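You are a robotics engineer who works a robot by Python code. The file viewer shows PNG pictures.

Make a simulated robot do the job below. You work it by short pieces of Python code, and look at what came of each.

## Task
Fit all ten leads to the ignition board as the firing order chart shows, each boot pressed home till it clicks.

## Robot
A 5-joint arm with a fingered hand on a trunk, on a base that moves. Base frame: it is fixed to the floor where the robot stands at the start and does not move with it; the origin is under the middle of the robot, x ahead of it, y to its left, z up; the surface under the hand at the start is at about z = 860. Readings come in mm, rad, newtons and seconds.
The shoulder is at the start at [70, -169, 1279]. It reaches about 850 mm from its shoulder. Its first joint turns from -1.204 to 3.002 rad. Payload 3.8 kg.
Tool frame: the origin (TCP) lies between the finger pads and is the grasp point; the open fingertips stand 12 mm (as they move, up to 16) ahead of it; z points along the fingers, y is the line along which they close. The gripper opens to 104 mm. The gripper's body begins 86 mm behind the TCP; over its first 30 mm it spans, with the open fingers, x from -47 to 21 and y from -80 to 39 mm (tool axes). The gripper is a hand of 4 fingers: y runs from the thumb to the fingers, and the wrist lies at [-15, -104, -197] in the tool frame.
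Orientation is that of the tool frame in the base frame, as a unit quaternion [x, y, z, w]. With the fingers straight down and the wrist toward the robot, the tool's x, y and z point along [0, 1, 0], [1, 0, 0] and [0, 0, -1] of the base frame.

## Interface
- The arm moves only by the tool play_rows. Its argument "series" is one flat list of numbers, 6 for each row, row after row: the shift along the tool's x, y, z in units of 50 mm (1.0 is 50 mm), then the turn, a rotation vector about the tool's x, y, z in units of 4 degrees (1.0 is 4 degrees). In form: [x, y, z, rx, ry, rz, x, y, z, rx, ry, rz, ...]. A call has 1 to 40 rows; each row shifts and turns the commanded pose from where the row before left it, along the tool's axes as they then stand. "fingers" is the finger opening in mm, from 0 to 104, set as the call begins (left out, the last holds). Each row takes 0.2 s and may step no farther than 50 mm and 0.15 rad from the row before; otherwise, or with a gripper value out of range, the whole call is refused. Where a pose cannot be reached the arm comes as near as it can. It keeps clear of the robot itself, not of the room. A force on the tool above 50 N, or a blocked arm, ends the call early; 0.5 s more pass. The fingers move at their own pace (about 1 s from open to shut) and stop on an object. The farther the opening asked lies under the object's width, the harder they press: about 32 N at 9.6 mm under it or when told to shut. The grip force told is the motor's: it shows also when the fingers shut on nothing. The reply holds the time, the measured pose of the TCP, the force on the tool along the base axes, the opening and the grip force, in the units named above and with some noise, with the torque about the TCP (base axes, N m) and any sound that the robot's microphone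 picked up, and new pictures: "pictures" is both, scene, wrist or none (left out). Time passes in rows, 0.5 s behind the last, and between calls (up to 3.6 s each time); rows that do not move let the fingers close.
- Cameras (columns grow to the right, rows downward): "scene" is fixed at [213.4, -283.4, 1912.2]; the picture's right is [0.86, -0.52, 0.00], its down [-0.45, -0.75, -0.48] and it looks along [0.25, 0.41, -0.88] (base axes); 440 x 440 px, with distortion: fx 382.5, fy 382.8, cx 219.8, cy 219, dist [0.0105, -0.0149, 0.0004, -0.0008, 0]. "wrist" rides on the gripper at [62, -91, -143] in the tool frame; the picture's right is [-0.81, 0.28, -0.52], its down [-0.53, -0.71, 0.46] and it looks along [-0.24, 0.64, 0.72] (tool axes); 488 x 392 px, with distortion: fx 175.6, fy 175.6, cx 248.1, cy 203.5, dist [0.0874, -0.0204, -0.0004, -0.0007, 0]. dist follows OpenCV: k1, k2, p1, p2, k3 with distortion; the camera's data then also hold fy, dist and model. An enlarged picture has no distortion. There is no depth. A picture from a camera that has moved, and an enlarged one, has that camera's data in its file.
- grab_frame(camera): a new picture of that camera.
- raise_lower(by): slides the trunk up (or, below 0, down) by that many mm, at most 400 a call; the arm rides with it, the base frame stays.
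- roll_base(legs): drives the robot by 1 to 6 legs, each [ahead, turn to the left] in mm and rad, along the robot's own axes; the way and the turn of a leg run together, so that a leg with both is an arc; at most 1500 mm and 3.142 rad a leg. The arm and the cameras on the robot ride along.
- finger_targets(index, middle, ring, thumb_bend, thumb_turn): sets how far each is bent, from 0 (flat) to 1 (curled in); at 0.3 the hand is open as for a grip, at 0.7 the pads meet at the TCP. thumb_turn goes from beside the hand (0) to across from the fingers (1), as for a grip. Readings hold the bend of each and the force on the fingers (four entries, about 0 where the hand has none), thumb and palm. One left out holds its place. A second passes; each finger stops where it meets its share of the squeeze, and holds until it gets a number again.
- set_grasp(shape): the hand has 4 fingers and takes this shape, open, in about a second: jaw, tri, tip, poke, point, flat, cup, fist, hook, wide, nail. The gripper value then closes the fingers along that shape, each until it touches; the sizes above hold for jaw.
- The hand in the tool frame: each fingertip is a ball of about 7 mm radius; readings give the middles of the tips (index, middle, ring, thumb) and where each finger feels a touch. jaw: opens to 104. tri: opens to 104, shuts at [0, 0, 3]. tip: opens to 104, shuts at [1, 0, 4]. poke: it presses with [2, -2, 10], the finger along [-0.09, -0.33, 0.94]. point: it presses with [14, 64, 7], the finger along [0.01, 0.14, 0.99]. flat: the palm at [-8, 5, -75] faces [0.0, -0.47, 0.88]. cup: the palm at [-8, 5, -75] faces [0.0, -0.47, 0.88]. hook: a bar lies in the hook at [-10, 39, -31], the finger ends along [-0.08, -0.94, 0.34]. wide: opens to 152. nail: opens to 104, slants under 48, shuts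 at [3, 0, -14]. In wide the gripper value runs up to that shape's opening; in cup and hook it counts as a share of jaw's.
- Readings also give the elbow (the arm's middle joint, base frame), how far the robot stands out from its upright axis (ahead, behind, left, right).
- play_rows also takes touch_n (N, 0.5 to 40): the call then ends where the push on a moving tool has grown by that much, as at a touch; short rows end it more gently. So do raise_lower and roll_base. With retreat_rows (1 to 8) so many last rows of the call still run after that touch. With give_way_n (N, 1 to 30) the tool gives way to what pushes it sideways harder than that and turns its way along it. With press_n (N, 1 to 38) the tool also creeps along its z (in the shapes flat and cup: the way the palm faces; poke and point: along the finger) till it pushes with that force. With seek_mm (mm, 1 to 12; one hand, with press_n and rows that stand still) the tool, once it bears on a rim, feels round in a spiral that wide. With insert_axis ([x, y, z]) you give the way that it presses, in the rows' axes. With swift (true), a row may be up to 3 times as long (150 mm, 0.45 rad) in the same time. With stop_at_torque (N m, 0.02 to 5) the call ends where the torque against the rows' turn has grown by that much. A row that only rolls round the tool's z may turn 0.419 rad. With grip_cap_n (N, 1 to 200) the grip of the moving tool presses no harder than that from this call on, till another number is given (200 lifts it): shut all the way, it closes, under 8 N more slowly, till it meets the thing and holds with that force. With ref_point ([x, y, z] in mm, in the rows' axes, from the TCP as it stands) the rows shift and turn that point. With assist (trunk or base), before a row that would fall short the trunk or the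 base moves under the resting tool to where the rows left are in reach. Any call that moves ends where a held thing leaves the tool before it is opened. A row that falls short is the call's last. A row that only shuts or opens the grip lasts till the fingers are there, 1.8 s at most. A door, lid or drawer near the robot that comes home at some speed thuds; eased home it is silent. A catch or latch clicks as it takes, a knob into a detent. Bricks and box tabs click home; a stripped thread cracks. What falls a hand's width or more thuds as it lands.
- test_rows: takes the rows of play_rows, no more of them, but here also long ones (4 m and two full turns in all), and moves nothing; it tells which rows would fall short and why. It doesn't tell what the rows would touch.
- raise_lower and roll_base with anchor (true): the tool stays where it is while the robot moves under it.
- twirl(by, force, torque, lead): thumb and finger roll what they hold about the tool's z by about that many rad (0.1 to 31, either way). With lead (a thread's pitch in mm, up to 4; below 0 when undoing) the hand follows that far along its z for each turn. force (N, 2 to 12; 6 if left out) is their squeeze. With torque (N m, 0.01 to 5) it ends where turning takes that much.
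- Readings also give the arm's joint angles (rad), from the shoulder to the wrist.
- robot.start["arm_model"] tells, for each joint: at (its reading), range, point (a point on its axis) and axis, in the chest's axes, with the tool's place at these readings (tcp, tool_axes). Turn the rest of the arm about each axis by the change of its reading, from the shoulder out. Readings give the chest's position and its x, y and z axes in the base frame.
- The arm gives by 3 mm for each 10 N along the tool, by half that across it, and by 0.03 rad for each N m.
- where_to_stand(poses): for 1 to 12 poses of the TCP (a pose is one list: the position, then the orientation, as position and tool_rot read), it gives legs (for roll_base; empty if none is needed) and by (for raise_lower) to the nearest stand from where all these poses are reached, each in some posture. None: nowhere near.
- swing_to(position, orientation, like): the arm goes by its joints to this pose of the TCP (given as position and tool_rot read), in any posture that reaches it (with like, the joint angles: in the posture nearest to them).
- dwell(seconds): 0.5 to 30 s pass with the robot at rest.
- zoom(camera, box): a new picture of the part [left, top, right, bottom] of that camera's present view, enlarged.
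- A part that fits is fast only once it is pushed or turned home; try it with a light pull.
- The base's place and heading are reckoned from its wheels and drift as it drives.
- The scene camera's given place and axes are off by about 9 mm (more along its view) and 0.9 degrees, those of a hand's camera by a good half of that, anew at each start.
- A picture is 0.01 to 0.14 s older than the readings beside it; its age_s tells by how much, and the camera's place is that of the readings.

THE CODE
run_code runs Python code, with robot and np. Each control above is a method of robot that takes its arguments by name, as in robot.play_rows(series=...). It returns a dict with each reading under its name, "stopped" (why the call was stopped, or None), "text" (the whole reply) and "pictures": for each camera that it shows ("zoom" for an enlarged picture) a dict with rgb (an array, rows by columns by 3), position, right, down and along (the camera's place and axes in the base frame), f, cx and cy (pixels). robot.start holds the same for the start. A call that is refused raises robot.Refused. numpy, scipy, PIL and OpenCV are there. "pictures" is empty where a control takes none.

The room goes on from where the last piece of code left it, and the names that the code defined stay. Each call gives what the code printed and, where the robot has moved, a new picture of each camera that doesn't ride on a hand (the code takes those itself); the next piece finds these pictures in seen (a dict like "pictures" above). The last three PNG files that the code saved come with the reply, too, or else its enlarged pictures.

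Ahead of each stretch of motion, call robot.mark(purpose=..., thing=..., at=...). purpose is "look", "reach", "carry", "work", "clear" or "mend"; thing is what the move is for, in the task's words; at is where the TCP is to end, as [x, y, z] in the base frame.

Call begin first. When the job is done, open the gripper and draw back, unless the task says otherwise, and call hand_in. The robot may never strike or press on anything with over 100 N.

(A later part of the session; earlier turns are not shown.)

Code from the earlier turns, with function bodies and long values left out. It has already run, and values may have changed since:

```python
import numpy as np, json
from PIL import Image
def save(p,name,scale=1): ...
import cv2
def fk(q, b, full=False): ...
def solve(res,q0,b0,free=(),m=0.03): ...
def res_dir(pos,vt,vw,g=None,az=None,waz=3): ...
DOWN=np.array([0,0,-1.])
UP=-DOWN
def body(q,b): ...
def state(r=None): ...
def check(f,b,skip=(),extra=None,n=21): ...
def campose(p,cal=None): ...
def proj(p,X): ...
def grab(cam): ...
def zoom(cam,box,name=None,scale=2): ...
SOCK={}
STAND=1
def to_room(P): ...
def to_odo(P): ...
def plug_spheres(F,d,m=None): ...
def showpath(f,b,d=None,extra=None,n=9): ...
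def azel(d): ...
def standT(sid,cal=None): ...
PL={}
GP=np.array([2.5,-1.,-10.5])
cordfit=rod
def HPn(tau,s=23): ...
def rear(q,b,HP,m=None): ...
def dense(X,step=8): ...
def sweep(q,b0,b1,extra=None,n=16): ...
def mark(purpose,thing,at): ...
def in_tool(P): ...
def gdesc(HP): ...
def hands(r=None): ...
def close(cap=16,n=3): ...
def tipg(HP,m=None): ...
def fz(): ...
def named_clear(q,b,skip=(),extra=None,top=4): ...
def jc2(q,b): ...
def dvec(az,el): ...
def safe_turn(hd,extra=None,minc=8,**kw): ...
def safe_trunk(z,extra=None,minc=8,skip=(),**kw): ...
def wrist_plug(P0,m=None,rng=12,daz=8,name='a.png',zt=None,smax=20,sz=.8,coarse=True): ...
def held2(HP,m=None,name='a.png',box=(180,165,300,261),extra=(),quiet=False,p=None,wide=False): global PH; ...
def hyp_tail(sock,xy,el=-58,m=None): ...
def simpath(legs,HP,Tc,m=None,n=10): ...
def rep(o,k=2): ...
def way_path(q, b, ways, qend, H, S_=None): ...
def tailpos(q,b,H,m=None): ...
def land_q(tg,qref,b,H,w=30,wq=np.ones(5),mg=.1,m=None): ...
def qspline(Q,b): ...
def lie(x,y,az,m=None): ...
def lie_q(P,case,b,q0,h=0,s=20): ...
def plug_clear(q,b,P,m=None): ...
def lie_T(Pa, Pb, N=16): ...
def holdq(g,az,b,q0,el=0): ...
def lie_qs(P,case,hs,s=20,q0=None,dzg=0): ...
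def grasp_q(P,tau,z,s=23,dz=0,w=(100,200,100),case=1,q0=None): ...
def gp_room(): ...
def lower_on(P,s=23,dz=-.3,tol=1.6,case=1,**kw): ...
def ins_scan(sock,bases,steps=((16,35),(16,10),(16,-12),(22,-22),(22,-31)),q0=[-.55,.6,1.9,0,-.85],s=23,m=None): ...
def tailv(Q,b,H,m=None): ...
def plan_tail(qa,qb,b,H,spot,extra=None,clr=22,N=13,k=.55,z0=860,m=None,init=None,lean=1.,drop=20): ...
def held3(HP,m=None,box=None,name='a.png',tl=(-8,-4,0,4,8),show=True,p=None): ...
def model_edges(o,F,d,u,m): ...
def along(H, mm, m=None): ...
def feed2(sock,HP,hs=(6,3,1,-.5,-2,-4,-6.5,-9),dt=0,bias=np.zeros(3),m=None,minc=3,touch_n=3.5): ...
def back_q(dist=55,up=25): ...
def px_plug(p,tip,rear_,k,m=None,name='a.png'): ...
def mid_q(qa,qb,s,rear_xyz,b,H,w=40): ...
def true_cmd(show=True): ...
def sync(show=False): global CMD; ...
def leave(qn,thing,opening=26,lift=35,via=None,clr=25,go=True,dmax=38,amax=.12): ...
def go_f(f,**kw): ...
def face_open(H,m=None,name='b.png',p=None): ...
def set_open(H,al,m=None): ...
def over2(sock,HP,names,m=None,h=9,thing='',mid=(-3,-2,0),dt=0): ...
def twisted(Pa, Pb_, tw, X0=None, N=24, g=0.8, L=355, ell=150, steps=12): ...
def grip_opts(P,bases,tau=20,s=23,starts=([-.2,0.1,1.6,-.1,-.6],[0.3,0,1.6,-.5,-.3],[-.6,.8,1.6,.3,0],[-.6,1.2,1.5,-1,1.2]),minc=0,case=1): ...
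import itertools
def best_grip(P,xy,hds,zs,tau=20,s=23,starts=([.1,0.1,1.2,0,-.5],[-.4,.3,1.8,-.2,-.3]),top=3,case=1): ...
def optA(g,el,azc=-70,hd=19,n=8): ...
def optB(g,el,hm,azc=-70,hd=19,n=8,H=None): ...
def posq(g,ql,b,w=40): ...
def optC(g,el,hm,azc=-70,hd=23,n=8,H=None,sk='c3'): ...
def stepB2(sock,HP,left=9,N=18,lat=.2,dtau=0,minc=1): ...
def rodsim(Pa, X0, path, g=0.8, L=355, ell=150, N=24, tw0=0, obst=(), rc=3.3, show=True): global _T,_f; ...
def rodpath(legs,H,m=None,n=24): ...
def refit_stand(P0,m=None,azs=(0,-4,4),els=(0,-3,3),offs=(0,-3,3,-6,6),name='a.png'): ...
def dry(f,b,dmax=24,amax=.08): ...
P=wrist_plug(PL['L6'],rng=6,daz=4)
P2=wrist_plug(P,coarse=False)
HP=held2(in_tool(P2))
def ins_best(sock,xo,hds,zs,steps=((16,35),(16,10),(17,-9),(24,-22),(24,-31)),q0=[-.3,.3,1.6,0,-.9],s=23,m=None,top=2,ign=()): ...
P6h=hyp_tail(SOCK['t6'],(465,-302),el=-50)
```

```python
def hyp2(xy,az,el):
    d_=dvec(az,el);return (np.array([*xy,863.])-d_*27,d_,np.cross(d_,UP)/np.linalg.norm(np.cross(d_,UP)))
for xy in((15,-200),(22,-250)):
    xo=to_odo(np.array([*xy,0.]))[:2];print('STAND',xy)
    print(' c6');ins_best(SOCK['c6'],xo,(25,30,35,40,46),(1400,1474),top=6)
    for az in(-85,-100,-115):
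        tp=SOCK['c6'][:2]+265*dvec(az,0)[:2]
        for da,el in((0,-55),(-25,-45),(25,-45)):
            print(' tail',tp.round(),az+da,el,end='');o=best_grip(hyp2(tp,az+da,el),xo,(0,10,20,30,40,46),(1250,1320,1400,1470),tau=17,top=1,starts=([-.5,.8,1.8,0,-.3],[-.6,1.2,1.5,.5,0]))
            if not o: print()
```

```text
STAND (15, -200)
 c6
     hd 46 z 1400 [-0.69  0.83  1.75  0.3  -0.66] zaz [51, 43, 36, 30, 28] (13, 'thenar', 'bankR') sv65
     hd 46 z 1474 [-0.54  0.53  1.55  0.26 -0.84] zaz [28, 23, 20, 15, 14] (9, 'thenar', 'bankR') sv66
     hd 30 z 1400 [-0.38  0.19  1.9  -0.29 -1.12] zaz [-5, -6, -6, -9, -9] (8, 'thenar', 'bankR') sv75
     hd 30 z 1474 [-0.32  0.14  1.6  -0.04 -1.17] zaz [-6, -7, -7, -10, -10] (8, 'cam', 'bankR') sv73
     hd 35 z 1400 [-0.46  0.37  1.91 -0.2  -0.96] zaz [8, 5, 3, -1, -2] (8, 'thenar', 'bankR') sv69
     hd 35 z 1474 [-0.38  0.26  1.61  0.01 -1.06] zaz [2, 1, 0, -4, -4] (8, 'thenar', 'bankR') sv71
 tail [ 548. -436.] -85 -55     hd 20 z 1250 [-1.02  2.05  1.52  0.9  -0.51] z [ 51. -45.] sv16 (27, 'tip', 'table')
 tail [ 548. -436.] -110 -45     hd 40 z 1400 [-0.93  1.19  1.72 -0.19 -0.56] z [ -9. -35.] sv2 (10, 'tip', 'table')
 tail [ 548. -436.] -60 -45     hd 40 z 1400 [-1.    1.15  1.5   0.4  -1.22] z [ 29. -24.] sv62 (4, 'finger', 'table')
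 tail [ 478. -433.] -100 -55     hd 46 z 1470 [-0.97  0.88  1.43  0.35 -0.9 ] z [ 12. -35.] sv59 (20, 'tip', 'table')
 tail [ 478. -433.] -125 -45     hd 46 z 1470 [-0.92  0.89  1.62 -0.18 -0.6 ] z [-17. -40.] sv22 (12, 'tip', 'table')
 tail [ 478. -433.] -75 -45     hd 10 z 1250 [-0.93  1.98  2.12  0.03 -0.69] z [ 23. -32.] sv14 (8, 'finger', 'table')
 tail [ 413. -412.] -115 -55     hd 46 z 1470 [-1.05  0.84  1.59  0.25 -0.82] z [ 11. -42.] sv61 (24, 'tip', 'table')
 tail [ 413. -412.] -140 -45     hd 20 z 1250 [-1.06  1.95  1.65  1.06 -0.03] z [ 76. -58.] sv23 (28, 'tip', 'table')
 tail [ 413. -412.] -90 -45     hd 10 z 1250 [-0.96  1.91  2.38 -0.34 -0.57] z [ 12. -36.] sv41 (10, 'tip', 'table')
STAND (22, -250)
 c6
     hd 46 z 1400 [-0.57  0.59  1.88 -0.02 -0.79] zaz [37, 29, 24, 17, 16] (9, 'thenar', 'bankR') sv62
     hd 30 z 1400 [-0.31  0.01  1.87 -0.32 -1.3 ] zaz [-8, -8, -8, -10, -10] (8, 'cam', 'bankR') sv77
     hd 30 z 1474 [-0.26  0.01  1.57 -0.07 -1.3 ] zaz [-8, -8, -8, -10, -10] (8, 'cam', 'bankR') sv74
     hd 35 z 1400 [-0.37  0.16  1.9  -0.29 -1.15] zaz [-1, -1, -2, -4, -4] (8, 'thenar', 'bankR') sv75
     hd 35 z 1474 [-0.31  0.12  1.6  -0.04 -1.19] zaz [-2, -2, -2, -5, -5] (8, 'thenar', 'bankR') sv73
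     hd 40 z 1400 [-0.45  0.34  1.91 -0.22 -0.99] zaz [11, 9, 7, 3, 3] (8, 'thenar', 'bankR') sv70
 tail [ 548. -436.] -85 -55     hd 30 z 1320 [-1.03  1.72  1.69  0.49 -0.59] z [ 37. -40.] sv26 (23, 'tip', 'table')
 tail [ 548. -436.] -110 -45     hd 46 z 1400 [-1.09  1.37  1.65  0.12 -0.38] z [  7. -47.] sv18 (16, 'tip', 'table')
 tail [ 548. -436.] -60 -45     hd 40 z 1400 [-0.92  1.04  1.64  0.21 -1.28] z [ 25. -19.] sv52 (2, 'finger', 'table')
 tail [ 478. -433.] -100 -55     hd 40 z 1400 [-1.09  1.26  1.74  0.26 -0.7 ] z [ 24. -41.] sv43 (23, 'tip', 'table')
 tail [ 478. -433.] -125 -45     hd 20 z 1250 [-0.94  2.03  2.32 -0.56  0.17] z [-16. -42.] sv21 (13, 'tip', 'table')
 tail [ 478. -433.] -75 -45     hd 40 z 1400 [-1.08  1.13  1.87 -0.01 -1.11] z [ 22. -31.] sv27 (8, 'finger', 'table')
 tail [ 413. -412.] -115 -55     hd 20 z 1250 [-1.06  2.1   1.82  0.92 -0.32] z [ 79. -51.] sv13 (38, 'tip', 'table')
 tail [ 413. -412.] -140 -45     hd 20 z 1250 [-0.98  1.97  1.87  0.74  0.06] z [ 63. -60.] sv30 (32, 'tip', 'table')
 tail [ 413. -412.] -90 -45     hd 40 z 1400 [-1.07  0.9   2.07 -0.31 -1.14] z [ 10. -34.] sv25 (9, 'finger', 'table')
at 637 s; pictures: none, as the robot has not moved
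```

```python
q,b=state();b1=b.copy();b1[3]=1476;xo=to_odo(np.array([15,-200,0.]))[:2];dv=b[:2]-xo;hT=np.arctan2(dv[1],dv[0]);print(np.degrees(hT),np.linalg.norm(dv))
bT=b1.copy();bT[2]=hT;bR=bT.copy();bR[:2]=xo;bE=bR.copy();bE[2]=np.radians(46);Hs=HPn(12,23.5);sock=SOCK['c6']
qin=solve(res_dir(to_odo(sock)+[0,0,40],Hs[1],DOWN,g=tipg(Hs)),[-.54,.53,1.55,.26,-.84],bE)[0];print('qin',qin)
for tg in([350,-392,950],[380,-330,950],[395,-260,950],[330,-430,950]):
    for qr in([-.8,1.5,2.1,.3,-.3],[-.7,1.6,2.1,.5,.3]):
        x=land_q(np.array(tg,float),np.array(qr),bE,Hs);print('      at reverse',tailpos(x,bT,Hs).round(),tailpos(x,bR,Hs).round())
print('landing')
for qr in([-.8,1.5,1.8,.6,-.3],[-.7,1.3,1.8,.5,-.5]): x=land_q(np.array([430,-450,865.]),np.array(qr),bE,Hs)
```

```text
95.98745324163255 436.48045259803223
qin [-0.63  0.71  1.6   0.54 -0.88]
[-1.05  1.08  1.96  1.67 -1.14] tail [ 351. -382.  946.] rear [ 307. -239. 1283.] [-74.  40.] [(191, 'cam', 'bankR')]
      at reverse [313. 373. 946.] [371. -60. 946.]
[-1.05  0.84  2.    1.85 -0.79] tail [ 352. -384.  948.] rear [ 276. -268. 1303.] [-59.  25.] [(203, 'cam', 'bankR')]
      at reverse [315. 372. 948.] [373. -60. 948.]
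[-0.97  1.77  1.84  1.23 -0.85] tail [ 381. -319.  943.] rear [ 397. -150. 1214.] [-97.  90.] [(122, 'cam', 'cordL8')]
      at reverse [284. 436. 943.] [342.   4. 943.]
[-0.94  1.74  1.81  1.25 -0.82] tail [ 382. -319.  944.] rear [ 412. -151. 1215.] [-102.   90.] [(123, 'cam', 'cordL8')]
      at reverse [284. 437. 944.] [342.   5. 944.]
[-0.81  1.51  2.1   0.75 -0.67] tail [ 395. -255.  948.] rear [ 389.  -85. 1219.] [-90.  90.] [(141, 'cam', 'cordL8')]
      at reverse [244. 488. 948.] [302.  55. 948.]
[-0.77  1.51  2.03  0.8  -0.63] tail [ 396. -255.  950.] rear [ 414.  -86. 1220.] [-98.  90.] [(127, 'cam', 'cordL8')]
      at reverse [244. 488. 950.] [302.  56. 950.]
[-1.05  0.94  1.93  1.91 -1.15] tail [ 332. -419.  946.] rear [ 295. -285. 1300.] [-76.  26.] [(195, 'cam', 'bankR')]
      at reverse [329. 335. 946.] [387. -98. 946.]
[-1.05  0.88  1.95  1.91 -1.05] tail [ 332. -415.  944.] rear [ 288. -284. 1299.] [-73.  25.] [(194, 'cam', 'bankR')]
      at reverse [326. 338. 944.] [384. -95. 944.]
landing
[-1.02  1.36  1.41  1.42 -0.9 ] tail [ 431. -446.  861.] rear [ 472. -280. 1132.] [-106.   90.] [(140, 'tip', 'cordb7')]
[-0.98  1.33  1.35  1.43 -0.86] tail [ 432. -445.  860.] rear [ 490. -285. 1131.] [-111.   90.] [(136, 'tip', 'cordb7')]
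at 637 s; pictures: none, as the robot has not moved
```

```python
def leanq(g,az,el,q0,b_,H,m=None,show=True):
    x,_,e=solve(res_dir(to_odo(np.array(g,float)),H[1],-dvec(az,el),g=GP),q0,b_,m=.1)
    if show: print(g,az,el,x,'res %.0f'%e,'z',np.round(azel(fk(x,b_)[1][:,2])),'tail',tailpos(x,b_,H,m).round(),named_clear(x,b_,(),None,1))
    return x
for g in([400,-60,1240],[400,-120,1240],[410,-170,1240],[430,-100,1240]):
    for az,el in((-100,62),(-80,62)):
        x=leanq(g,az,el,[-.8,1.6,2.,.7,-.3],bE,Hs);print('      at reverse',tailpos(x,bT,Hs).round(),tailpos(x,bR,Hs).round(),'turn',[tailpos(x,bR+(bE-bR)*s,Hs).round()[:2] for s in(.3,.6)])
for g in([470,-290,1150],[490,-280,1140],[500,-290,1140]):
    for az,el in((-105,65),(-115,70),(-90,65)): x=leanq(g,az,el,[-.9,1.4,1.5,1.2,-.5],bE,Hs)
```

```text
[400, -60, 1240] -100 62 [-0.68  0.86  2.15  0.69 -0.9 ] res 0 z [57. 14.] tail [ 375. -228.  945.] [(152, 'cam', 'cordb7')]
      at reverse [210. 491. 945.] [268.  58. 945.] turn [array([326., -16.]), array([ 363., -103.])]
[400, -60, 1240] -80 62 [-0.66  0.89  2.13  0.74 -0.72] res 0 z [61. 10.] tail [ 434. -226.  945.] [(154, 'cam', 'cordb7')]
      at reverse [247. 537. 945.] [305. 104. 945.] turn [array([374.,  19.]), array([418., -81.])]
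[400, -120, 1240] -100 62 [-0.75  1.28  1.92  1.19 -0.98] res 0 z [85. 16.] tail [ 375. -288.  945.] [(123, 'cam', 'cordL8')]
      at reverse [256. 452. 945.] [314.  19. 945.] turn [array([361., -66.]), array([ 384., -160.])]
[400, -120, 1240] -80 62 [-0.71  1.17  1.91  1.22 -0.79] res 0 z [81. 15.] tail [ 434. -286.  945.] [(130, 'cam', 'cordb7')]
      at reverse [293. 498. 945.] [351.  66. 945.] turn [array([408., -30.]), array([ 438., -138.])]
[410, -170, 1240] -100 62 [-0.88  1.54  1.76  1.47 -1.16] res 0 z [102.  14.] tail [ 385. -338.  945.] [(121, 'cam', 'cordL8')]
      at reverse [301. 427. 945.] [359.  -5. 945.] turn [array([ 397., -101.]), array([ 410., -203.])]
[410, -170, 1240] -80 62 [-0.78  1.32  1.76  1.5  -0.9 ] res 0 z [92. 16.] tail [ 444. -336.  945.] [(131, 'cam', 'cordb7')]
      at reverse [338. 474. 945.] [395.  41. 945.] turn [array([445., -66.]), array([ 465., -181.])]
[430, -100, 1240] -100 62 [-0.65  1.16  1.9   1.1  -0.87] res 0 z [77. 16.] tail [ 405. -268.  945.] [(108, 'cam', 'cordL8')]
      at reverse [260. 488. 945.] [318.  55. 945.] turn [array([374., -32.]), array([ 405., -130.])]
[430, -100, 1240] -80 62 [-0.61  1.09  1.88  1.14 -0.69] res 0 z [75. 14.] tail [ 464. -266.  945.] [(112, 'cam', 'cordb7')]
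      at reverse [297. 534. 945.] [355. 101. 945.] turn [array([421.,   3.]), array([ 460., -109.])]
[470, -290, 1150] -105 65 [-0.82  1.1   1.27  1.71 -1.02] res 0 z [72. 13.] tail [ 431. -456.  860.] [(167, 'tip', 'cordb7')]
[470, -290, 1150] -115 70 [-0.92  1.23  1.32  1.64 -1.1 ] res 0 z [77.  8.] tail [ 402. -447.  867.] [(167, 'tip', 'cordb7')]
[470, -290, 1150] -90 65 [-0.78  1.06  1.25  1.76 -0.89] res 0 z [71. 12.] tail [ 475. -460.  860.] [(165, 'tip', 'cordb7')]
[490, -280, 1140] -105 65 [-0.73  1.04  1.23  1.68 -0.94] res 0 z [67. 13.] tail [ 451. -446.  850.] [(147, 'tip', 'cordb7')]
[490, -280, 1140] -115 70 [-0.82  1.14  1.28  1.6  -1.01] res 0 z [71.  8.] tail [ 422. -437.  857.] [(148, 'tip', 'cordb7')]
[490, -280, 1140] -90 65 [-0.7   1.01  1.2   1.72 -0.81] res 0 z [67. 11.] tail [ 495. -450.  850.] [(145, 'tip', 'cordb7')]
[500, -290, 1140] -105 65 [-0.7   1.03  1.16  1.72 -0.92] res 0 z [66. 13.] tail [ 461. -456.  850.] [(151, 'tip', 'cordb7')]
[500, -290, 1140] -115 70 [-0.79  1.13  1.23  1.64 -0.99] res 0 z [70.  8.] tail [ 432. -447.  857.] [(152, 'tip', 'cordb7')]
[500, -290, 1140] -90 65 [-0.67  1.01  1.14  1.76 -0.79] res 0 z [66. 11.] tail [ 505. -460.  850.] [(148, 'tip', 'cordb7')]
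at 637 s; pictures: none, as the robot has not moved
```

```python
qH=leanq([400,-130,1254],-100,63,[-.77,1.33,1.89,1.25,-1.],bE,Hs);EX=plug_spheres(HP[0],HP[1])
Pf=(P2[0]-P2[1]*438,-P2[1],UP.copy());Tc=lie_T(P2,Pf);f1=qspline([q,qH],b1);showpath(f1,b1,Hs[1],EX,7)
o=simpath([('b',q,b,b1),('q',f1,b1),('b',qH,b1,bT),('b',qH,bT,bR),('b',qH,bR,bE)],Hs,Tc,n=8);rep(o,2)
print(sweep(qH,bT,bR,EX),sweep(qH,bR,bE,EX))
```

```text
[400, -130, 1254] -100 63 [-0.77  1.46  1.89  1.3  -1.02] res 0 z [97. 14.] tail [ 375. -298.  961.] [(114, 'cam', 'cordL8')]
0.00 [ 289.  685. 1067.] [-0.98 -0.13  0.17] [-0.88  1.54  1.78  0.04  1.84] (198.0, 'plug', 'table')
0.17 [ 256.  666. 1078.] [-0.81 -0.58  0.03] [-0.86  1.53  1.8   0.25  1.36] (206.6, 'plug', 'table')
0.33 [ 226.  651. 1096.] [-0.5  -0.84 -0.22] [-0.84  1.52  1.82  0.46  0.89] (214.3, 'plug', 'table')
0.50 [ 198.  640. 1122.] [-0.2  -0.82 -0.54] [-0.82  1.5   1.83  0.67  0.41] (227.9, 'plug', 'table')
0.67 [ 173.  628. 1156.] [-0.04 -0.54 -0.84] [-0.81  1.49  1.85  0.88 -0.07] (255.1, 'plug', 'table')
0.83 [ 153.  612. 1201.] [-0.11 -0.12 -0.99] [-0.79  1.47  1.87  1.09 -0.55] (275.5, 'cam', 'table')
1.00 [ 144.  588. 1252.] [-0.33  0.32 -0.89] [-0.77  1.46  1.89  1.3  -1.02] (295.0, 'cam', 'table')
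   rear [276. 692. 863.] tail [696. 760. 866.] [9. 2.] top 866
   rear [276. 692. 912.] tail [691. 760. 866.] [9. 2.] top 912
   rear [276. 692. 962.] tail [681. 758. 863.] [ 9. -3.] top 962
   rear [ 276.  692. 1011.] tail [664. 755. 861.] [ 9. -8.] top 1011
   rear [ 276.  692. 1061.] tail [640. 751. 860.] [  9. -16.] top 1061
   rear [ 223.  674. 1084.] tail [301. 766. 708.] [ 50. -87.] top 1084
   rear [ 173.  657. 1128.] tail [203. 798. 781.] [ 78. -86.] top 1134
   rear [ 134.  630. 1192.] tail [153. 794. 894.] [ 83. -85.] top 1218
   rear [ 121.  586. 1269.] tail [241. 476. 961.] [-43. -85.] top 1291
   rear [ 130.  581. 1269.] tail [247. 468. 961.] [-44. -85.] top 1291
   rear [ 139.  577. 1269.] tail [253. 461. 961.] [-45. -85.] top 1291
   rear [ 147.  572. 1269.] tail [258. 453. 961.] [-47. -85.] top 1291
   rear [ 156.  567. 1269.] tail [264. 445. 961.] [-48. -85.] top 1291
   rear [ 171.  459. 1269.] tail [278. 337. 961.] [-48. -85.] top 1291
   rear [ 185.  351. 1269.] tail [293. 229. 961.] [-48. -85.] top 1291
   rear [ 199.  242. 1269.] tail [307. 121. 961.] [-48. -85.] top 1291
   rear [ 214.  134. 1269.] tail [322.  13. 961.] [-48. -85.] top 1291
   rear [ 282.   83. 1269.] tail [361. -59. 961.] [-61. -85.] top 1291
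   rear [ 337.   19. 1269.] tail [ 383. -137.  961.] [-73. -85.] top 1291
   rear [ 376.  -56. 1269.] tail [ 388. -218.  961.] [-86. -85.] top 1291
   rear [ 399. -137. 1269.] tail [ 375. -298.  961.] [-98. -85.] top 1291
   rear [ 399. -137. 1269.] tail [ 375. -298.  961.] [-98. -85.] top 1291
((100.8, 'wrist', 'cordL5c'), np.float64(1.0)) ((53.9, 'cam', 'cordL3c'), np.float64(0.4))
at 637 s; pictures: none, as the robot has not moved
```

```python
def cord_hand(X,q_,b_,skip=4):
    s,nm=body(q_,b_);P_=to_room(s[:,:3]);Xd=dense(X,8)[skip*2:];D=np.linalg.norm(Xd[:,None]-P_[None],axis=2)-s[:,3]-3;i=np.unravel_index(D.argmin(),D.shape);return round(D.min()),nm[i[1]]
for xy in((15,-200),(22,-250)):
    xo=to_odo(np.array([*xy,0.]))[:2]
    for hd in(24,30):
        bE=np.array([*xo,np.radians(hd),1476]);print(xy,hd)
        for g,az,el in(([490,-280,1145],-105,66),([470,-270,1145],-98,66),([520,-260,1450],-90,62),([560,-260,1450],-90,62)):
            x=leanq(g,az,el,[-.5,.6,1.9,.1,-.5] if g[2]<1300 else[.6,.6,1.9,-1,-.3],bE,Hs);P0_,d0_=rear(x,bE,Hs);X,T=cordfit(to_room(P0_),standT(STAND)[0]@d0_,150,300,N=16);print('        cord-hand',cord_hand(X,x,bE))
```

```text
(15, -200) 24
[490, -280, 1145] -105 66 [-0.57  0.77  1.77  0.83 -0.7 ] res 0 z [26.  4.] tail [ 451. -446.  856.] [(154, 'tip', 'cordb7')]
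Traceback (most recent call last):
  File "code416", line 8, in <module>
    x=leanq(g,az,el,[-.5,.6,1.9,.1,-.5] if g[2]<1300 else[.6,.6,1.9,-1,-.3],bE,Hs);P0_,d0_=rear(x,bE,Hs);X,T=cordfit(to_room(P0_),standT(STAND)[0]@d0_,150,300,N=16);print('        cord-hand',cord_hand(X,x,bE))
                                                                                                             ~~~~~~~^^^^^^^^^^^^^^^^^^^^^^^^^^^^^^^^^^^^^^^^^^^^^^^^
  File "code92", line 9, in rod
    tg=(tip if tip is not None else end[0] if end is not None else P0+np.array(dirh)*150-[0,0,100])
                                                                      ~~~~~~~~~~~~~~^~~~
TypeError: unsupported operand type(s) for *: 'NoneType' and 'int'
at 637 s; pictures: none, as the robot has not moved
```

```python
def hangcord(x,b_,H,m=None):
    P0_,d0_=rear(x,b_,H,m);d0_=standT(STAND)[0]@d0_;return cordfit(to_room(P0_),d0_,150,300,N=16,dirh=d0_*[1,1,0]/np.linalg.norm(d0_[:2]),m=m)
for xy in((15,-200),(22,-250)):
    xo=to_odo(np.array([*xy,0.]))[:2]
    for hd in(18,24,30):
        bE=np.array([*xo,np.radians(hd),1476]);print(xy,hd)
        for g,az,el in(([490,-280,1145],-105,66),([480,-280,1130],-90,66),([540,-260,1450],-90,62)):
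            x=leanq(g,az,el,[-.5,.6,1.9,.1,-.5] if g[2]<1300 else[.6,.6,1.9,-1,-.3],bE,Hs);X,T=hangcord(x,bE,Hs);print('        cord-hand',cord_hand(X,x,bE))
```

```text
(15, -200) 18
[490, -280, 1145] -105 66 [-0.54  0.51  2.    0.36 -0.76] res 0 z [ 4. -5.] tail [ 451. -446.  856.] [(144, 'tip', 'cordL8')]
        cord-hand (35, 'curl')
[480, -280, 1130] -90 66 [-0.58  0.5   2.05  0.25 -0.69] res 0 z [  3. -12.] tail [ 485. -450.  841.] [(142, 'tip', 'cordb7')]
        cord-hand (41, 'curl')
[540, -260, 1450] -90 62 [ 0.78  0.21  2.41 -1.91 -0.77] res 65 z [-28. -34.] tail [ 648. -420. 1159.] [(227, 'elbow', 'cordL8')]
        cord-hand (54, 'curl')
(15, -200) 24
[490, -280, 1145] -105 66 [-0.57  0.77  1.77  0.83 -0.7 ] res 0 z [26.  4.] tail [ 451. -446.  856.] [(154, 'tip', 'cordb7')]
        cord-hand (15, 'cuff')
[480, -280, 1130] -90 66 [-0.61  0.75  1.79  0.78 -0.62] res 0 z [25. -2.] tail [ 485. -450.  841.] [(154, 'tip', 'cordb7')]
        cord-hand (33, 'curl')
[540, -260, 1450] -90 62 [ 0.74  0.4   2.41 -1.91 -0.62] res 77 z [-32. -34.] tail [ 652. -421. 1156.] [(231, 'elbow', 'cordL8')]
        cord-hand (54, 'curl')
(15, -200) 30
[490, -280, 1145] -105 66 [-0.6   0.9   1.59  1.14 -0.73] res 0 z [41.  8.] tail [ 451. -446.  856.] [(158, 'tip', 'cordb7')]
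        cord-hand (-17, 'cuff')
[480, -280, 1130] -90 66 [-0.62  0.87  1.6   1.12 -0.65] res 0 z [40.  3.] tail [ 485. -450.  841.] [(154, 'cam', 'table')]
        cord-hand (18, 'cuff')
[540, -260, 1450] -90 62 [ 0.68  0.61  2.41 -1.91 -0.46] res 89 z [-37. -33.] tail [ 651. -421. 1152.] [(246, 'elbow', 'cordL8')]
        cord-hand (54, 'curl')
(22, -250) 18
[490, -280, 1145] -105 66 [-0.5  -0.02  2.17 -0.04 -1.11] res 0 z [-16. -14.] tail [ 451. -446.  856.] [(135, 'finger', 'cordL8')]
        cord-hand (42, 'curl')
[480, -280, 1130] -90 66 [-0.52 -0.04  2.21 -0.17 -1.07] res 0 z [-17. -20.] tail [ 485. -450.  841.] [(134, 'tip', 'cordb7')]
        cord-hand (47, 'curl')
[540, -260, 1450] -90 62 [ 0.8   0.04  2.41 -1.91 -0.89] res 69 z [-20. -34.] tail [ 665. -409. 1165.] [(229, 'elbow', 'cordL8')]
        cord-hand (54, 'curl')
(22, -250) 24
[490, -280, 1145] -105 66 [-0.57  0.48  2.01  0.4  -0.83] res 0 z [10. -2.] tail [ 451. -446.  856.] [(147, 'tip', 'cordL8')]
        cord-hand (33, 'curl')
[480, -280, 1130] -90 66 [-0.61  0.45  2.05  0.31 -0.76] res 0 z [ 9. -9.] tail [ 485. -450.  841.] [(145, 'tip', 'cordb7')]
        cord-hand (39, 'curl')
[540, -260, 1450] -90 62 [ 0.79  0.23  2.41 -1.91 -0.75] res 79 z [-23. -34.] tail [ 672. -409. 1162.] [(225, 'elbow', 'cordL8')]
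        cord-hand (54, 'curl')
(22, -250) 30
[490, -280, 1145] -105 66 [-0.6   0.75  1.79  0.84 -0.77] res 0 z [32.  5.] tail [ 451. -446.  856.] [(157, 'tip', 'cordb7')]
        cord-hand (3, 'cuff')
[480, -280, 1130] -90 66 [-0.63  0.73  1.81  0.8  -0.69] res 0 z [31. -0.] tail [ 485. -450.  841.] [(156, 'tip', 'cordb7')]
        cord-hand (31, 'curl')
[540, -260, 1450] -90 62 [ 0.74  0.42  2.41 -1.91 -0.61] res 91 z [-27. -34.] tail [ 675. -410. 1158.] [(230, 'elbow', 'cordL8')]
        cord-hand (54, 'curl')
at 637 s; pictures: none, as the robot has not moved
```

```python
xo=to_odo(np.array([15,-200,0.]))[:2];bE=np.array([*xo,np.radians(6),1476])
for g,az,el in(([440,-300,1245],-85,62),([460,-310,1245],-85,62),([470,-330,1245],-80,62),([450,-350,1245],-70,62),([480,-300,1245],-85,62)):
    x=leanq(g,az,el,[-.3,.8,2.2,-.1,-.4],bE,Hs);X,T=hangcord(x,bE,Hs);tp=tailpos(x,bE,Hs);print('        cord-hand',cord_hand(X,x,bE),'R tail %.0f'%np.linalg.norm(tp[:2]-[15,-200]))
print('c6 from the left stand');ins_best(SOCK['c6'],b[:2],(-5,0,5,10,15,20),(1400,1474),top=4,q0=[-.3,.7,1.,.3,-.6])
print('c4');ins_best(SOCK['c4'],b[:2],(-5,0,5,10,15,20),(1400,1474),top=2,q0=[-.3,.7,1.,.3,-.6])
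print('c2');ins_best(SOCK['c2'],b[:2],(-5,0,5,10,15,20),(1400,1474),top=2,q0=[-.3,.7,1.,.3,-.6]);
```

```text
[440, -300, 1245] -85 62 [-0.58  0.8   2.41  0.06 -0.39] res 17 z [  8. -12.] tail [ 456. -483.  956.] [(255, 'tip', 'cordL8')]
        cord-hand (41, 'curl') R tail 524
[460, -310, 1245] -85 62 [-0.53  0.8   2.38  0.02 -0.35] res 16 z [  6. -13.] tail [ 474. -492.  955.] [(248, 'tip', 'cordL8')]
        cord-hand (42, 'curl') R tail 544
[470, -330, 1245] -80 62 [-0.49  0.86  2.35 -0.   -0.28] res 4 z [  6. -16.] tail [ 502. -500.  952.] [(244, 'tip', 'cordL8')]
        cord-hand (44, 'curl') R tail 572
[450, -350, 1245] -70 62 [-0.52  1.09  2.09  0.6  -0.18] res 0 z [ 28. -10.] tail [ 513. -508.  950.] [(272, 'tip', 'cordL8')]
        cord-hand (39, 'curl') R tail 585
[480, -300, 1245] -85 62 [-0.49  0.81  2.37  0.01 -0.32] res 33 z [  6. -13.] tail [ 484. -496.  960.] [(248, 'tip', 'cordL8')]
        cord-hand (42, 'curl') R tail 555
c6 from the left stand
     hd 20 z 1400 [-0.44  0.99  1.04  0.72 -0.39] zaz [5, 0, -4, -8, -10] (7, 'cam', 'bankR') sv65
     hd 5 z 1400 [-0.13  0.64  1.43 -0.11 -0.63] zaz [-33, -35, -37, -43, -44] (4, 'cam', 'bankR') sv59
     hd 5 z 1474 [-0.01  0.5   1.09  0.11 -0.78] zaz [-37, -38, -40, -45, -45] (4, 'cam', 'mod') sv60
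     hd 10 z 1400 [-0.26  0.8   1.38  0.1  -0.49] zaz [-16, -21, -25, -33, -34] (3, 'cam', 'bankR') sv52
c4
     hd -5 z 1400 [-0.15  0.49  1.59 -0.23 -0.8 ] zaz [-43, -44, -45, -50, -50] (8, 'thenar', 'bankR') sv67
     hd -5 z 1474 [-0.06  0.38  1.26  0.02 -0.91] zaz [-45, -46, -47, -51, -51] (8, 'thenar', 'bankR') sv67
c2
     hd -5 z 1474 [-0.27  0.49  1.39  0.11 -0.81] zaz [-37, -39, -41, -46, -46] (23, 'finger', 'mod') sv64
     hd 15 z 1400 [-0.69  1.04  1.07  1.07 -0.53] zaz [20, 14, 10, 7, 5] (23, 'finger', 'mod') sv85
at 637 s; pictures: none, as the robot has not moved
```

```python
for hd in(18,24):
  bE=np.array([*xo,np.radians(hd),1476]);print('hd',hd)
  for g,az,el in(([470,-280,1240],-90,58),([450,-280,1240],-80,58),([470,-250,1240],-90,58),([490,-270,1240],-90,50),([440,-260,1240],-80,58),([480,-280,1250],-85,45)):
    x=leanq(g,az,el,[-.5,.9,2.1,.5,-.4],bE,Hs);X,T=hangcord(x,bE,Hs);tp=tailpos(x,bE,Hs);print('        cord-hand',cord_hand(X,x,bE),'R tail %.0f'%np.linalg.norm(tp[:2]-[15,-200]))
ins_best(SOCK['c6'],xo,(18,21,24,27),(1440,1474),top=8);
```

```text
hd 18
[470, -280, 1240] -90 58 [-0.5   0.92  1.93  0.89 -0.43] res 0 z [36.  7.] tail [ 475. -449.  940.] [(216, 'tip', 'cordL8')]
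        cord-hand (23, 'cuff') R tail 523
[450, -280, 1240] -80 58 [-0.54  0.97  1.95  0.94 -0.37] res 0 z [42.  5.] tail [ 484. -445.  940.] [(224, 'tip', 'cordL8')]
        cord-hand (30, 'curl') R tail 529
[470, -250, 1240] -90 58 [-0.52  0.79  2.12  0.55 -0.47] res 0 z [26.  2.] tail [ 475. -419.  940.] [(198, 'tip', 'cordL8')]
        cord-hand (32, 'curl') R tail 509
[490, -270, 1240] -90 50 [-0.43  0.75  1.93  0.81 -0.37] res 0 z [29.  8.] tail [ 495. -436.  928.] [(199, 'tip', 'cordL8')]
        cord-hand (31, 'curl') R tail 535
[440, -260, 1240] -80 58 [-0.58  0.92  2.06  0.78 -0.4 ] res 0 z [38.  2.] tail [ 474. -425.  940.] [(218, 'tip', 'cordL8')]
        cord-hand (32, 'curl') R tail 511
[480, -280, 1250] -85 45 [-0.4   0.76  1.84  1.02 -0.28] res 0 z [36. 12.] tail [ 499. -443.  931.] [(211, 'tip', 'cordL8')]
        cord-hand (30, 'curl') R tail 542
hd 24
[470, -280, 1240] -90 58 [-0.49  1.02  1.74  1.24 -0.49] res 0 z [52. 13.] tail [ 475. -449.  940.] [(211, 'tip', 'cordL8')]
        cord-hand (-11, 'cuff') R tail 523
[450, -280, 1240] -80 58 [-0.54  1.05  1.77  1.28 -0.44] res 0 z [56. 11.] tail [ 484. -445.  940.] [(217, 'tip', 'cordL8')]
        cord-hand (3, 'cuff') R tail 529
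[470, -250, 1240] -90 58 [-0.5   0.95  1.86  1.04 -0.5 ] res 0 z [46. 11.] tail [ 475. -419.  940.] [(192, 'tip', 'cordL8')]
        cord-hand (2, 'cuff') R tail 509
[490, -270, 1240] -90 50 [-0.4   0.86  1.7   1.22 -0.42] res 0 z [45. 17.] tail [ 495. -436.  928.] [(194, 'tip', 'cordL8')]
        cord-hand (2, 'cuff') R tail 535
[440, -260, 1240] -80 58 [-0.57  1.02  1.86  1.16 -0.46] res 0 z [53. 10.] tail [ 474. -425.  940.] [(209, 'tip', 'cordL8')]
        cord-hand (8, 'cuff') R tail 511
[480, -280, 1250] -85 45 [-0.36  0.84  1.64  1.38 -0.34] res 0 z [50. 21.] tail [ 499. -443.  931.] [(206, 'tip', 'cordL8')]
        cord-hand (1, 'cuff') R tail 542
     hd 27 z 1440 [-0.31  0.08  1.73 -0.17 -1.23] zaz [-10, -10, -11, -13, -13] (4, 'cam', 'bankR') sv76
     hd 27 z 1474 [-0.28  0.07  1.58 -0.06 -1.24] zaz [-10, -11, -11, -13, -13] (4, 'cam', 'bankR') sv74
     hd 21 z 1440 [-0.26 -0.07  1.69 -0.19 -1.38] zaz [-18, -17, -17, -18, -18] (3, 'cam', 'bankR') sv76
     hd 21 z 1474 [-0.23 -0.06  1.54 -0.07 -1.37] zaz [-17, -17, -17, -18, -18] (3, 'cam', 'bankR') sv74
     hd 24 z 1440 [-0.28  0.    1.71 -0.19 -1.3 ] zaz [-14, -14, -14, -16, -16] (3, 'cam', 'bankR') sv76
     hd 24 z 1474 [-0.25  0.    1.56 -0.07 -1.3 ] zaz [-14, -14, -14, -16, -16] (3, 'cam', 'bankR') sv74
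at 637 s; pictures: none, as the robot has not moved
```

```python
bE=np.array([*xo,np.radians(18),1476]);qH=leanq([457,-256,1252],-85,58,[-.54,.85,2.09,.65,-.44],bE,Hs)
D_=155;xs=xo-D_*dvec(18,0)[:2];dv=b[:2]-xs;hT=np.arctan2(dv[1],dv[0]);LT=np.linalg.norm(dv);print(np.degrees(hT),LT)
bT=b1.copy();bT[2]=hT;bR=bT.copy();bR[:2]=xs;bS=bR.copy();bS[2]=bE[2]
print(to_room(rear(qH,b1,Hs)[0]),np.round(azel(rear(qH,b1,Hs)[1])))
f1=way_path(q,b1,[([235,665,1125],181,-18),([160,650,1190],180,-38)],qH,HPn(17,23.5));showpath(f1,b1,Hs[1],EX,7)
o=simpath([('b',q,b,b1),('q',f1,b1),('b',qH,b1,bT),('b',qH,bT,bR),('b',qH,bR,bS),('b',qH,bS,bE)],Hs,Tc,n=8);rep(o,2)
print(sweep(qH,bT,bR,EX),sweep(qH,bR,bS,EX),sweep(qH,bS,bE,EX))
```

```text
[457, -256, 1252] -85 58 [-0.52  0.91  2.06  0.74 -0.41] res 0 z [36.  4.] tail [ 476. -424.  952.] [(213, 'tip', 'cordL8')]
78.06455139107246 492.64741768357266
[  68.85  666.19 1265.99] [-1. 58.]
way 0 residual 25
way 1 residual 63
[[-0.88  1.54  1.78  0.04  1.84]
 [-0.85  1.61  2.32 -0.95  1.71]
 [-0.48  1.01  2.43 -1.06  0.74]
 [-0.52  0.91  2.06  0.74 -0.41]]
0.00 [ 289.  685. 1067.] [-0.98 -0.13  0.17] [-0.88  1.54  1.78  0.04  1.84] (198.0, 'plug', 'table')
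0.17 [ 252.  676. 1095.] [-0.98 -0.01 -0.17] [-0.89  1.65  2.2  -0.72  1.82] (213.4, 'plug', 'table')
0.33 [ 242.  666. 1139.] [-0.92  0.01 -0.39] [-0.72  1.42  2.42 -1.11  1.39] (247.7, 'plug', 'table')
0.50 [ 195.  695. 1159.] [-0.86 -0.14 -0.5 ] [-0.47  0.99  2.43 -1.04  0.7 ] (251.3, 'elbow', 'cordL5c')
0.67 [ 137.  735. 1191.] [-0.71 -0.24 -0.66] [-0.38  0.79  2.35 -0.63  0.18] (235.5, 'elbow', 'cordL5c')
0.83 [  97.  732. 1225.] [-0.56 -0.15 -0.82] [-0.42  0.8   2.22 -0.   -0.16] (229.5, 'elbow', 'cordL5c')
1.00 [  89.  664. 1251.] [-0.53  0.01 -0.85] [-0.52  0.91  2.06  0.74 -0.41] (229.3, 'elbow', 'cordL5c')
   rear [276. 692. 863.] tail [696. 760. 866.] [9. 2.] top 866
   rear [276. 692. 912.] tail [691. 760. 866.] [9. 2.] top 912
   rear [276. 692. 962.] tail [681. 758. 863.] [ 9. -3.] top 962
   rear [ 276.  692. 1011.] tail [664. 755. 861.] [ 9. -8.] top 1011
   rear [ 276.  692. 1061.] tail [640. 751. 860.] [  9. -16.] top 1061
   rear [ 236.  671. 1121.] tail [547. 729. 861.] [ 16. -40.] top 1124
   rear [ 182.  701. 1164.] tail [433. 715. 862.] [ -3. -61.] top 1171
   rear [  95.  748. 1219.] tail [240. 803. 893.] [ 21. -86.] top 1233
   rear [  69.  666. 1266.] tail [229. 668. 952.] [  0. -85.] top 1285
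   rear [ 113.  652. 1266.] tail [273. 637. 952.] [ -5. -85.] top 1285
   rear [ 156.  634. 1266.] tail [313. 602. 952.] [-11. -85.] top 1285
   rear [ 196.  611. 1266.] tail [349. 563. 952.] [-17. -85.] top 1285
   rear [ 234.  584. 1266.] tail [381. 521. 952.] [-23. -85.] top 1285
   rear [ 212.  463. 1266.] tail [359. 400. 952.] [-23. -85.] top 1285
   rear [ 190.  342. 1266.] tail [337. 279. 952.] [-23. -85.] top 1285
   rear [ 168.  221. 1266.] tail [315. 157. 952.] [-23. -85.] top 1285
   rear [ 146.  100. 1266.] tail [293.  36. 952.] [-23. -85.] top 1285
   rear [ 228.   16. 1266.] tail [353. -84. 952.] [-38. -85.] top 1285
   rear [ 285.  -86. 1266.] tail [ 381. -215.  952.] [-53. -85.] top 1285
   rear [ 314. -200. 1266.] tail [ 373. -349.  952.] [-68. -85.] top 1285
   rear [ 312. -317. 1266.] tail [ 330. -476.  952.] [-83. -85.] top 1285
   rear [ 349. -304. 1266.] tail [ 367. -463.  952.] [-83. -85.] top 1285
   rear [ 385. -291. 1266.] tail [ 403. -450.  952.] [-83. -85.] top 1285
   rear [ 422. -278. 1266.] tail [ 440. -437.  952.] [-83. -85.] top 1285
   rear [ 458. -265. 1266.] tail [ 476. -424.  952.] [-83. -85.] top 1285
   rear [ 458. -265. 1266.] tail [ 476. -424.  952.] [-83. -85.] top 1285
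((137.5, 'elbow', 'cordL3c'), np.float64(0.13)) ((204.1, 'wrist', 'cordL3c'), np.float64(0.0)) ((178.0, 'plug', 'cordL8'), np.float64(1.0))
at 637 s; pictures: none, as the robot has not moved
```

```python
for qm in([-.7,1.35,2.15,-.2,.9],[-.68,1.45,2.15,-.15,.9],[-.75,1.55,2.15,0,.8],[-.7,1.4,2.2,0,.6]):
    f1=qspline([q,qm,qH],b1);o=simpath([('b',q,b,b1),('q',f1,b1)],Hs,Tc,n=10);print(qm,'q3max %.2f'%max(f1(s)[2] for s in np.linspace(0,1,21)));print('   ',[tuple(X[-1].round().astype(int).tolist()) for X,T in o[10:]]);print('   ',[tuple(X[0].round().astype(int).tolist()) for X,T in o[10::2]])
```

```text
[-0.7, 1.35, 2.15, -0.2, 0.9] q3max 2.19
    [(640, 751, 860), (603, 748, 860), (561, 748, 860), (409, 754, 772), (265, 784, 763), (235, 799, 791), (210, 810, 821), (193, 813, 854), (195, 799, 890), (215, 751, 925), (229, 668, 952)]
    [(276, 692, 1061), (217, 696, 1087), (162, 698, 1124), (114, 699, 1164), (79, 692, 1212), (69, 666, 1266)]
[-0.68, 1.45, 2.15, -0.15, 0.9] q3max 2.18
    [(640, 751, 860), (599, 748, 860), (551, 751, 861), (293, 784, 751), (259, 804, 779), (228, 818, 806), (200, 826, 834), (184, 826, 864), (187, 810, 896), (212, 759, 928), (229, 668, 952)]
    [(276, 692, 1061), (215, 707, 1098), (161, 710, 1139), (115, 706, 1175), (79, 694, 1217), (69, 666, 1266)]
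[-0.75, 1.55, 2.15, 0, 0.8] q3max 2.17
    [(640, 751, 860), (594, 748, 860), (430, 751, 757), (267, 781, 743), (227, 796, 769), (192, 807, 796), (166, 815, 825), (156, 818, 858), (170, 806, 894), (208, 757, 928), (229, 668, 952)]
    [(276, 692, 1061), (208, 693, 1094), (151, 686, 1130), (107, 680, 1167), (77, 678, 1213), (69, 666, 1266)]
[-0.7, 1.4, 2.2, 0, 0.6] q3max 2.21
    [(640, 751, 860), (596, 748, 860), (547, 748, 860), (293, 766, 741), (235, 786, 766), (201, 799, 796), (175, 808, 827), (164, 812, 860), (175, 801, 896), (209, 754, 929), (229, 668, 952)]
    [(276, 692, 1061), (208, 690, 1090), (149, 684, 1128), (102, 681, 1169), (73, 679, 1215), (69, 666, 1266)]
at 637 s; pictures: none, as the robot has not moved
```

```python
for qm in(None,[-.7,1.3,2.05,.15,.8]):
    f1=qspline([q,qH] if qm is None else[q,qm,qH],bT);o=simpath([('b',q,b,b1),('b',q,b1,bT),('q',f1,bT)],Hs,Tc,n=10);print(qm);print('   ',[tuple(X[-1].round().astype(int).tolist()) for X,T in o[10::2]]);print('   ',[tuple(X[0].round().astype(int).tolist()) for X,T in o[10::2]]);print(check(f1,bT,(),EX),[cord_hand(X,f1(s),bT) for s,(X,T) in zip(np.linspace(0,1,11),o[20:])])
```

```text
None
    [(640, 751, 860), (646, 760, 862), (646, 773, 858), (642, 779, 856), (640, 781, 855), (639, 780, 855), (641, 771, 852), (592, 764, 848), (486, 751, 842), (412, 637, 873), (381, 521, 952)]
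    [(276, 692, 1061), (313, 664, 1061), (348, 633, 1061), (380, 599, 1061), (409, 563, 1061), (435, 524, 1061), (387, 534, 1074), (342, 552, 1101), (299, 571, 1143), (263, 584, 1200), (234, 584, 1266)]
(((148.3, 'elbow', 'cordL3c'), np.float64(1.0)), np.float64(0.27)) [(41, 'curl'), (43, 'curl'), (45, 'curl'), (48, 'curl'), (50, 'curl'), (51, 'curl'), (51, 'curl'), (50, 'curl'), (46, 'curl'), (40, 'curl'), (30, 'curl')]
[-0.7, 1.3, 2.05, 0.15, 0.8]
    [(640, 751, 860), (646, 760, 862), (646, 773, 858), (642, 779, 856), (640, 781, 855), (639, 780, 855), (635, 769, 852), (564, 761, 846), (449, 747, 845), (400, 644, 886), (381, 521, 952)]
    [(276, 692, 1061), (313, 664, 1061), (348, 633, 1061), (380, 599, 1061), (409, 563, 1061), (435, 524, 1061), (376, 544, 1083), (324, 567, 1117), (282, 585, 1160), (253, 593, 1211), (234, 584, 1266)]
(((148.3, 'elbow', 'cordL3c'), np.float64(1.0)), np.float64(0.27)) [(41, 'curl'), (43, 'curl'), (46, 'curl'), (49, 'curl'), (51, 'curl'), (52, 'curl'), (53, 'curl'), (50, 'curl'), (47, 'curl'), (40, 'curl'), (30, 'curl')]
at 637 s; pictures: none, as the robot has not moved
```

```python
mark('carry','blue lead to cylinder 6',to_odo(SOCK['c6'])+[0,0,70])
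sync();safe_trunk(1476,EX);hands();safe_turn(np.degrees(hT),EX);hands();sync()
q,b=state();f1=qspline([q,[-.7,1.3,2.05,.15,.8],qH],b);go_f(f1,dmax=30,amax=.11);hands()
H1=held2(HP,wide=True);w=grab('wrist');save(w,'b.png',2);p=grab('scene');save(p,'c.png',2)
```

```text
trunk (20, 'plug', 'table')
t639 pos[ 287.2  686.2 1052.9] q[-0.88  1.55  1.78  0.05  1.84] b(-25.6 236.6 101.87 z1475.6) F[0.3, 0.2, 0.3] gap8.1 ff16.4  
  tips [2.7, 11.4, -12.4] [2.2, -13.6, -14.6] ff [14.9, 0.0, 0.0, 0.0, 15.1, 0.0] touch [[3.2, 7.6, -12.8], [2.6, -8.9, -14.3]] M [0.0, 0.0, 0.03]
turn (198, 'plug', 'table') (198.0, 'plug', 'table')
t641 pos[ 440.5  520.5 1052.7] q[-0.88  1.55  1.78  0.05  1.84] b(-26.0 236.6 78.01 z1475.6) F[-0.2, -0.5, 0.0] gap8.1 ff16.0  
  tips [2.7, 11.4, -12.4] [2.2, -13.6, -14.6] ff [15.6, 0.1, 0.0, 0.0, 15.6, 0.1] touch [[2.8, 6.6, -12.2], [1.8, -8.9, -13.7]] M [-0.03, 0.03, 0.04]
t647 pos[ 252.2  592.6 1254.2] q[-0.53  0.91  2.05  0.75 -0.41] b(-26.9 236.9 78.03 z1477.3) F[-0.4, -0.2, -1.2] gap8.1 ff16.2  
   rows 23 err [-0.4 -1.3 -0.6] [ 0.1  0.  -0.2]
  tips [2.7, 11.4, -12.4] [2.2, -13.6, -14.6] ff [15.3, 0.0, 0.0, 0.0, 15.7, 0.0] touch [[3.8, 5.8, -11.5], [2.3, -9.6, -14.3]] M [0.01, 0.04, -0.01]
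s 23.9 axis-GP [-0.3  0.4  0.7] mid -1.1 tau 22.0 dy 0.010 roll -9 tilt 38.1 fit 77/77 tip 7 0.09 fc 0.9 tip [52.2  -0.02 10.4 ]
at 650 s; pictures: scene, a.png, b.png, c.png
```

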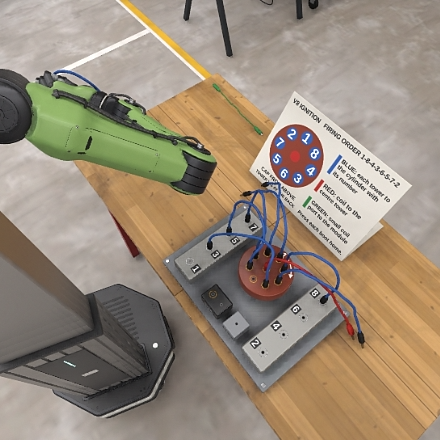

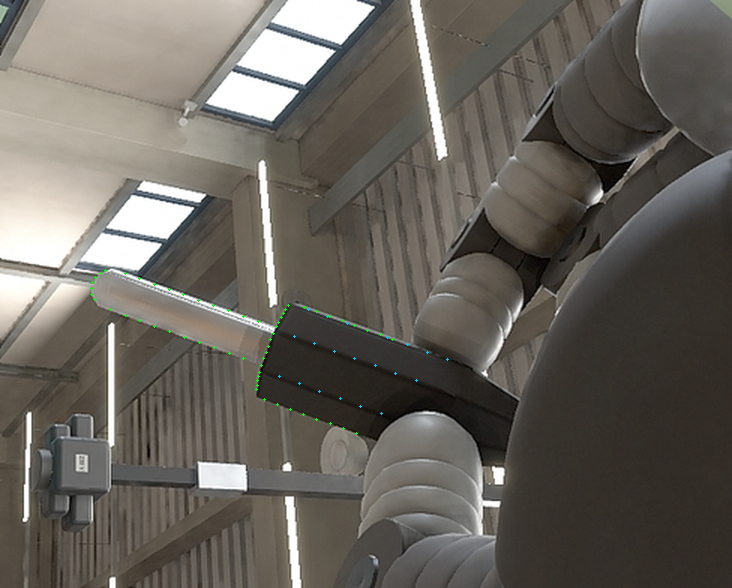

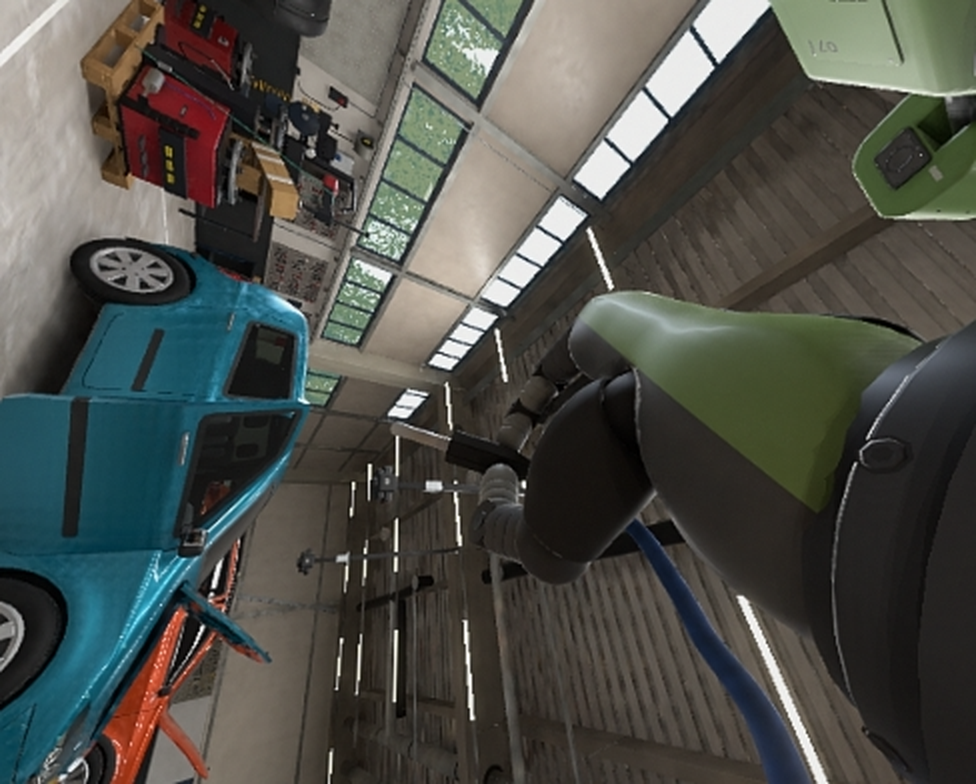

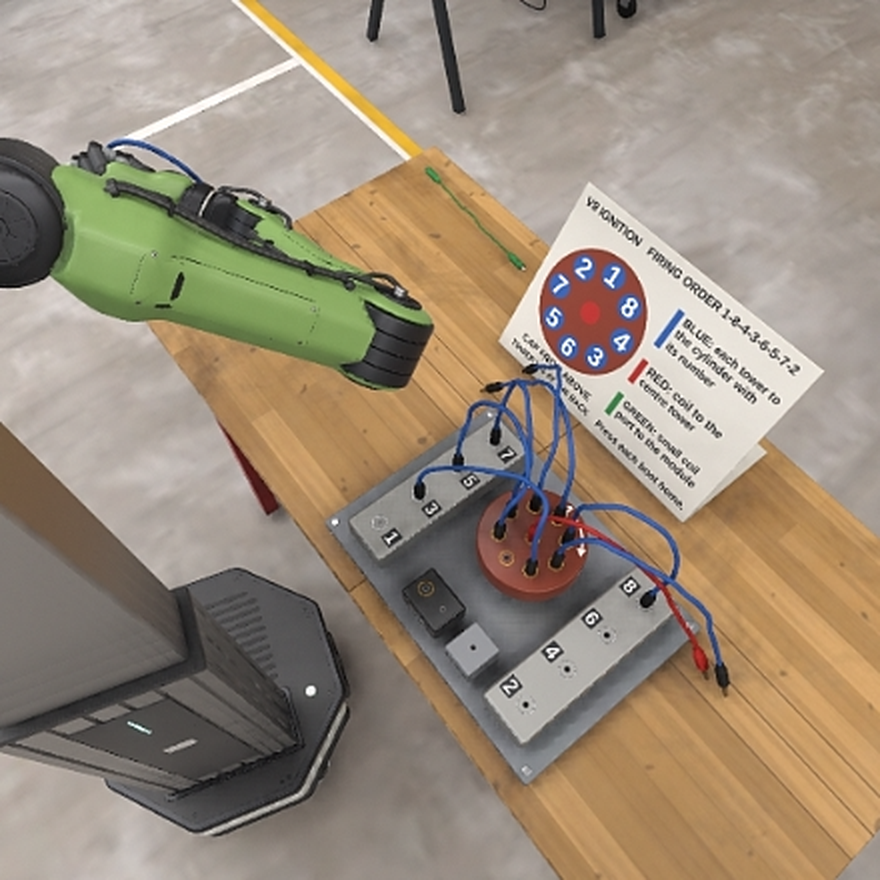

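```python
q,b=state();X,T=hangcord(q,b,H1);print(X[-1],np.round(azel(rear(q,b,H1)[1])),cord_hand(X,q,b))
def overlay(p,Xs,name,k=2,box=None):
    im=np.array(Image.fromarray(p['rgb'].astype(np.uint8)).resize((int(p['rgb'].shape[1]*k),int(p['rgb'].shape[0]*k)),Image.LANCZOS))
    O,R=campose(p)
    for X,c in Xs:
        X=np.atleast_2d(X);X=X[((X-O)@R)[:,2]>15]
        for u,v in proj(p,X):
            if abs(u)<3000 and abs(v)<3000: cv2.circle(im,(int((u+.5)*k),int((v+.5)*k)),2,c,-1)
    Image.fromarray(im).save(name)
overlay(w,[(dense(X,8),(255,255,0))],'a.png');pz_=zoom('scene',(30,50,170,190));overlay(pz_,[(dense(X,10),(255,255,0))],'b.png')
```

```text
[362.49 486.84 941.94] [-39.  52.] (8, 'cuff')
at 654 s; pictures: a.png, b.png
```

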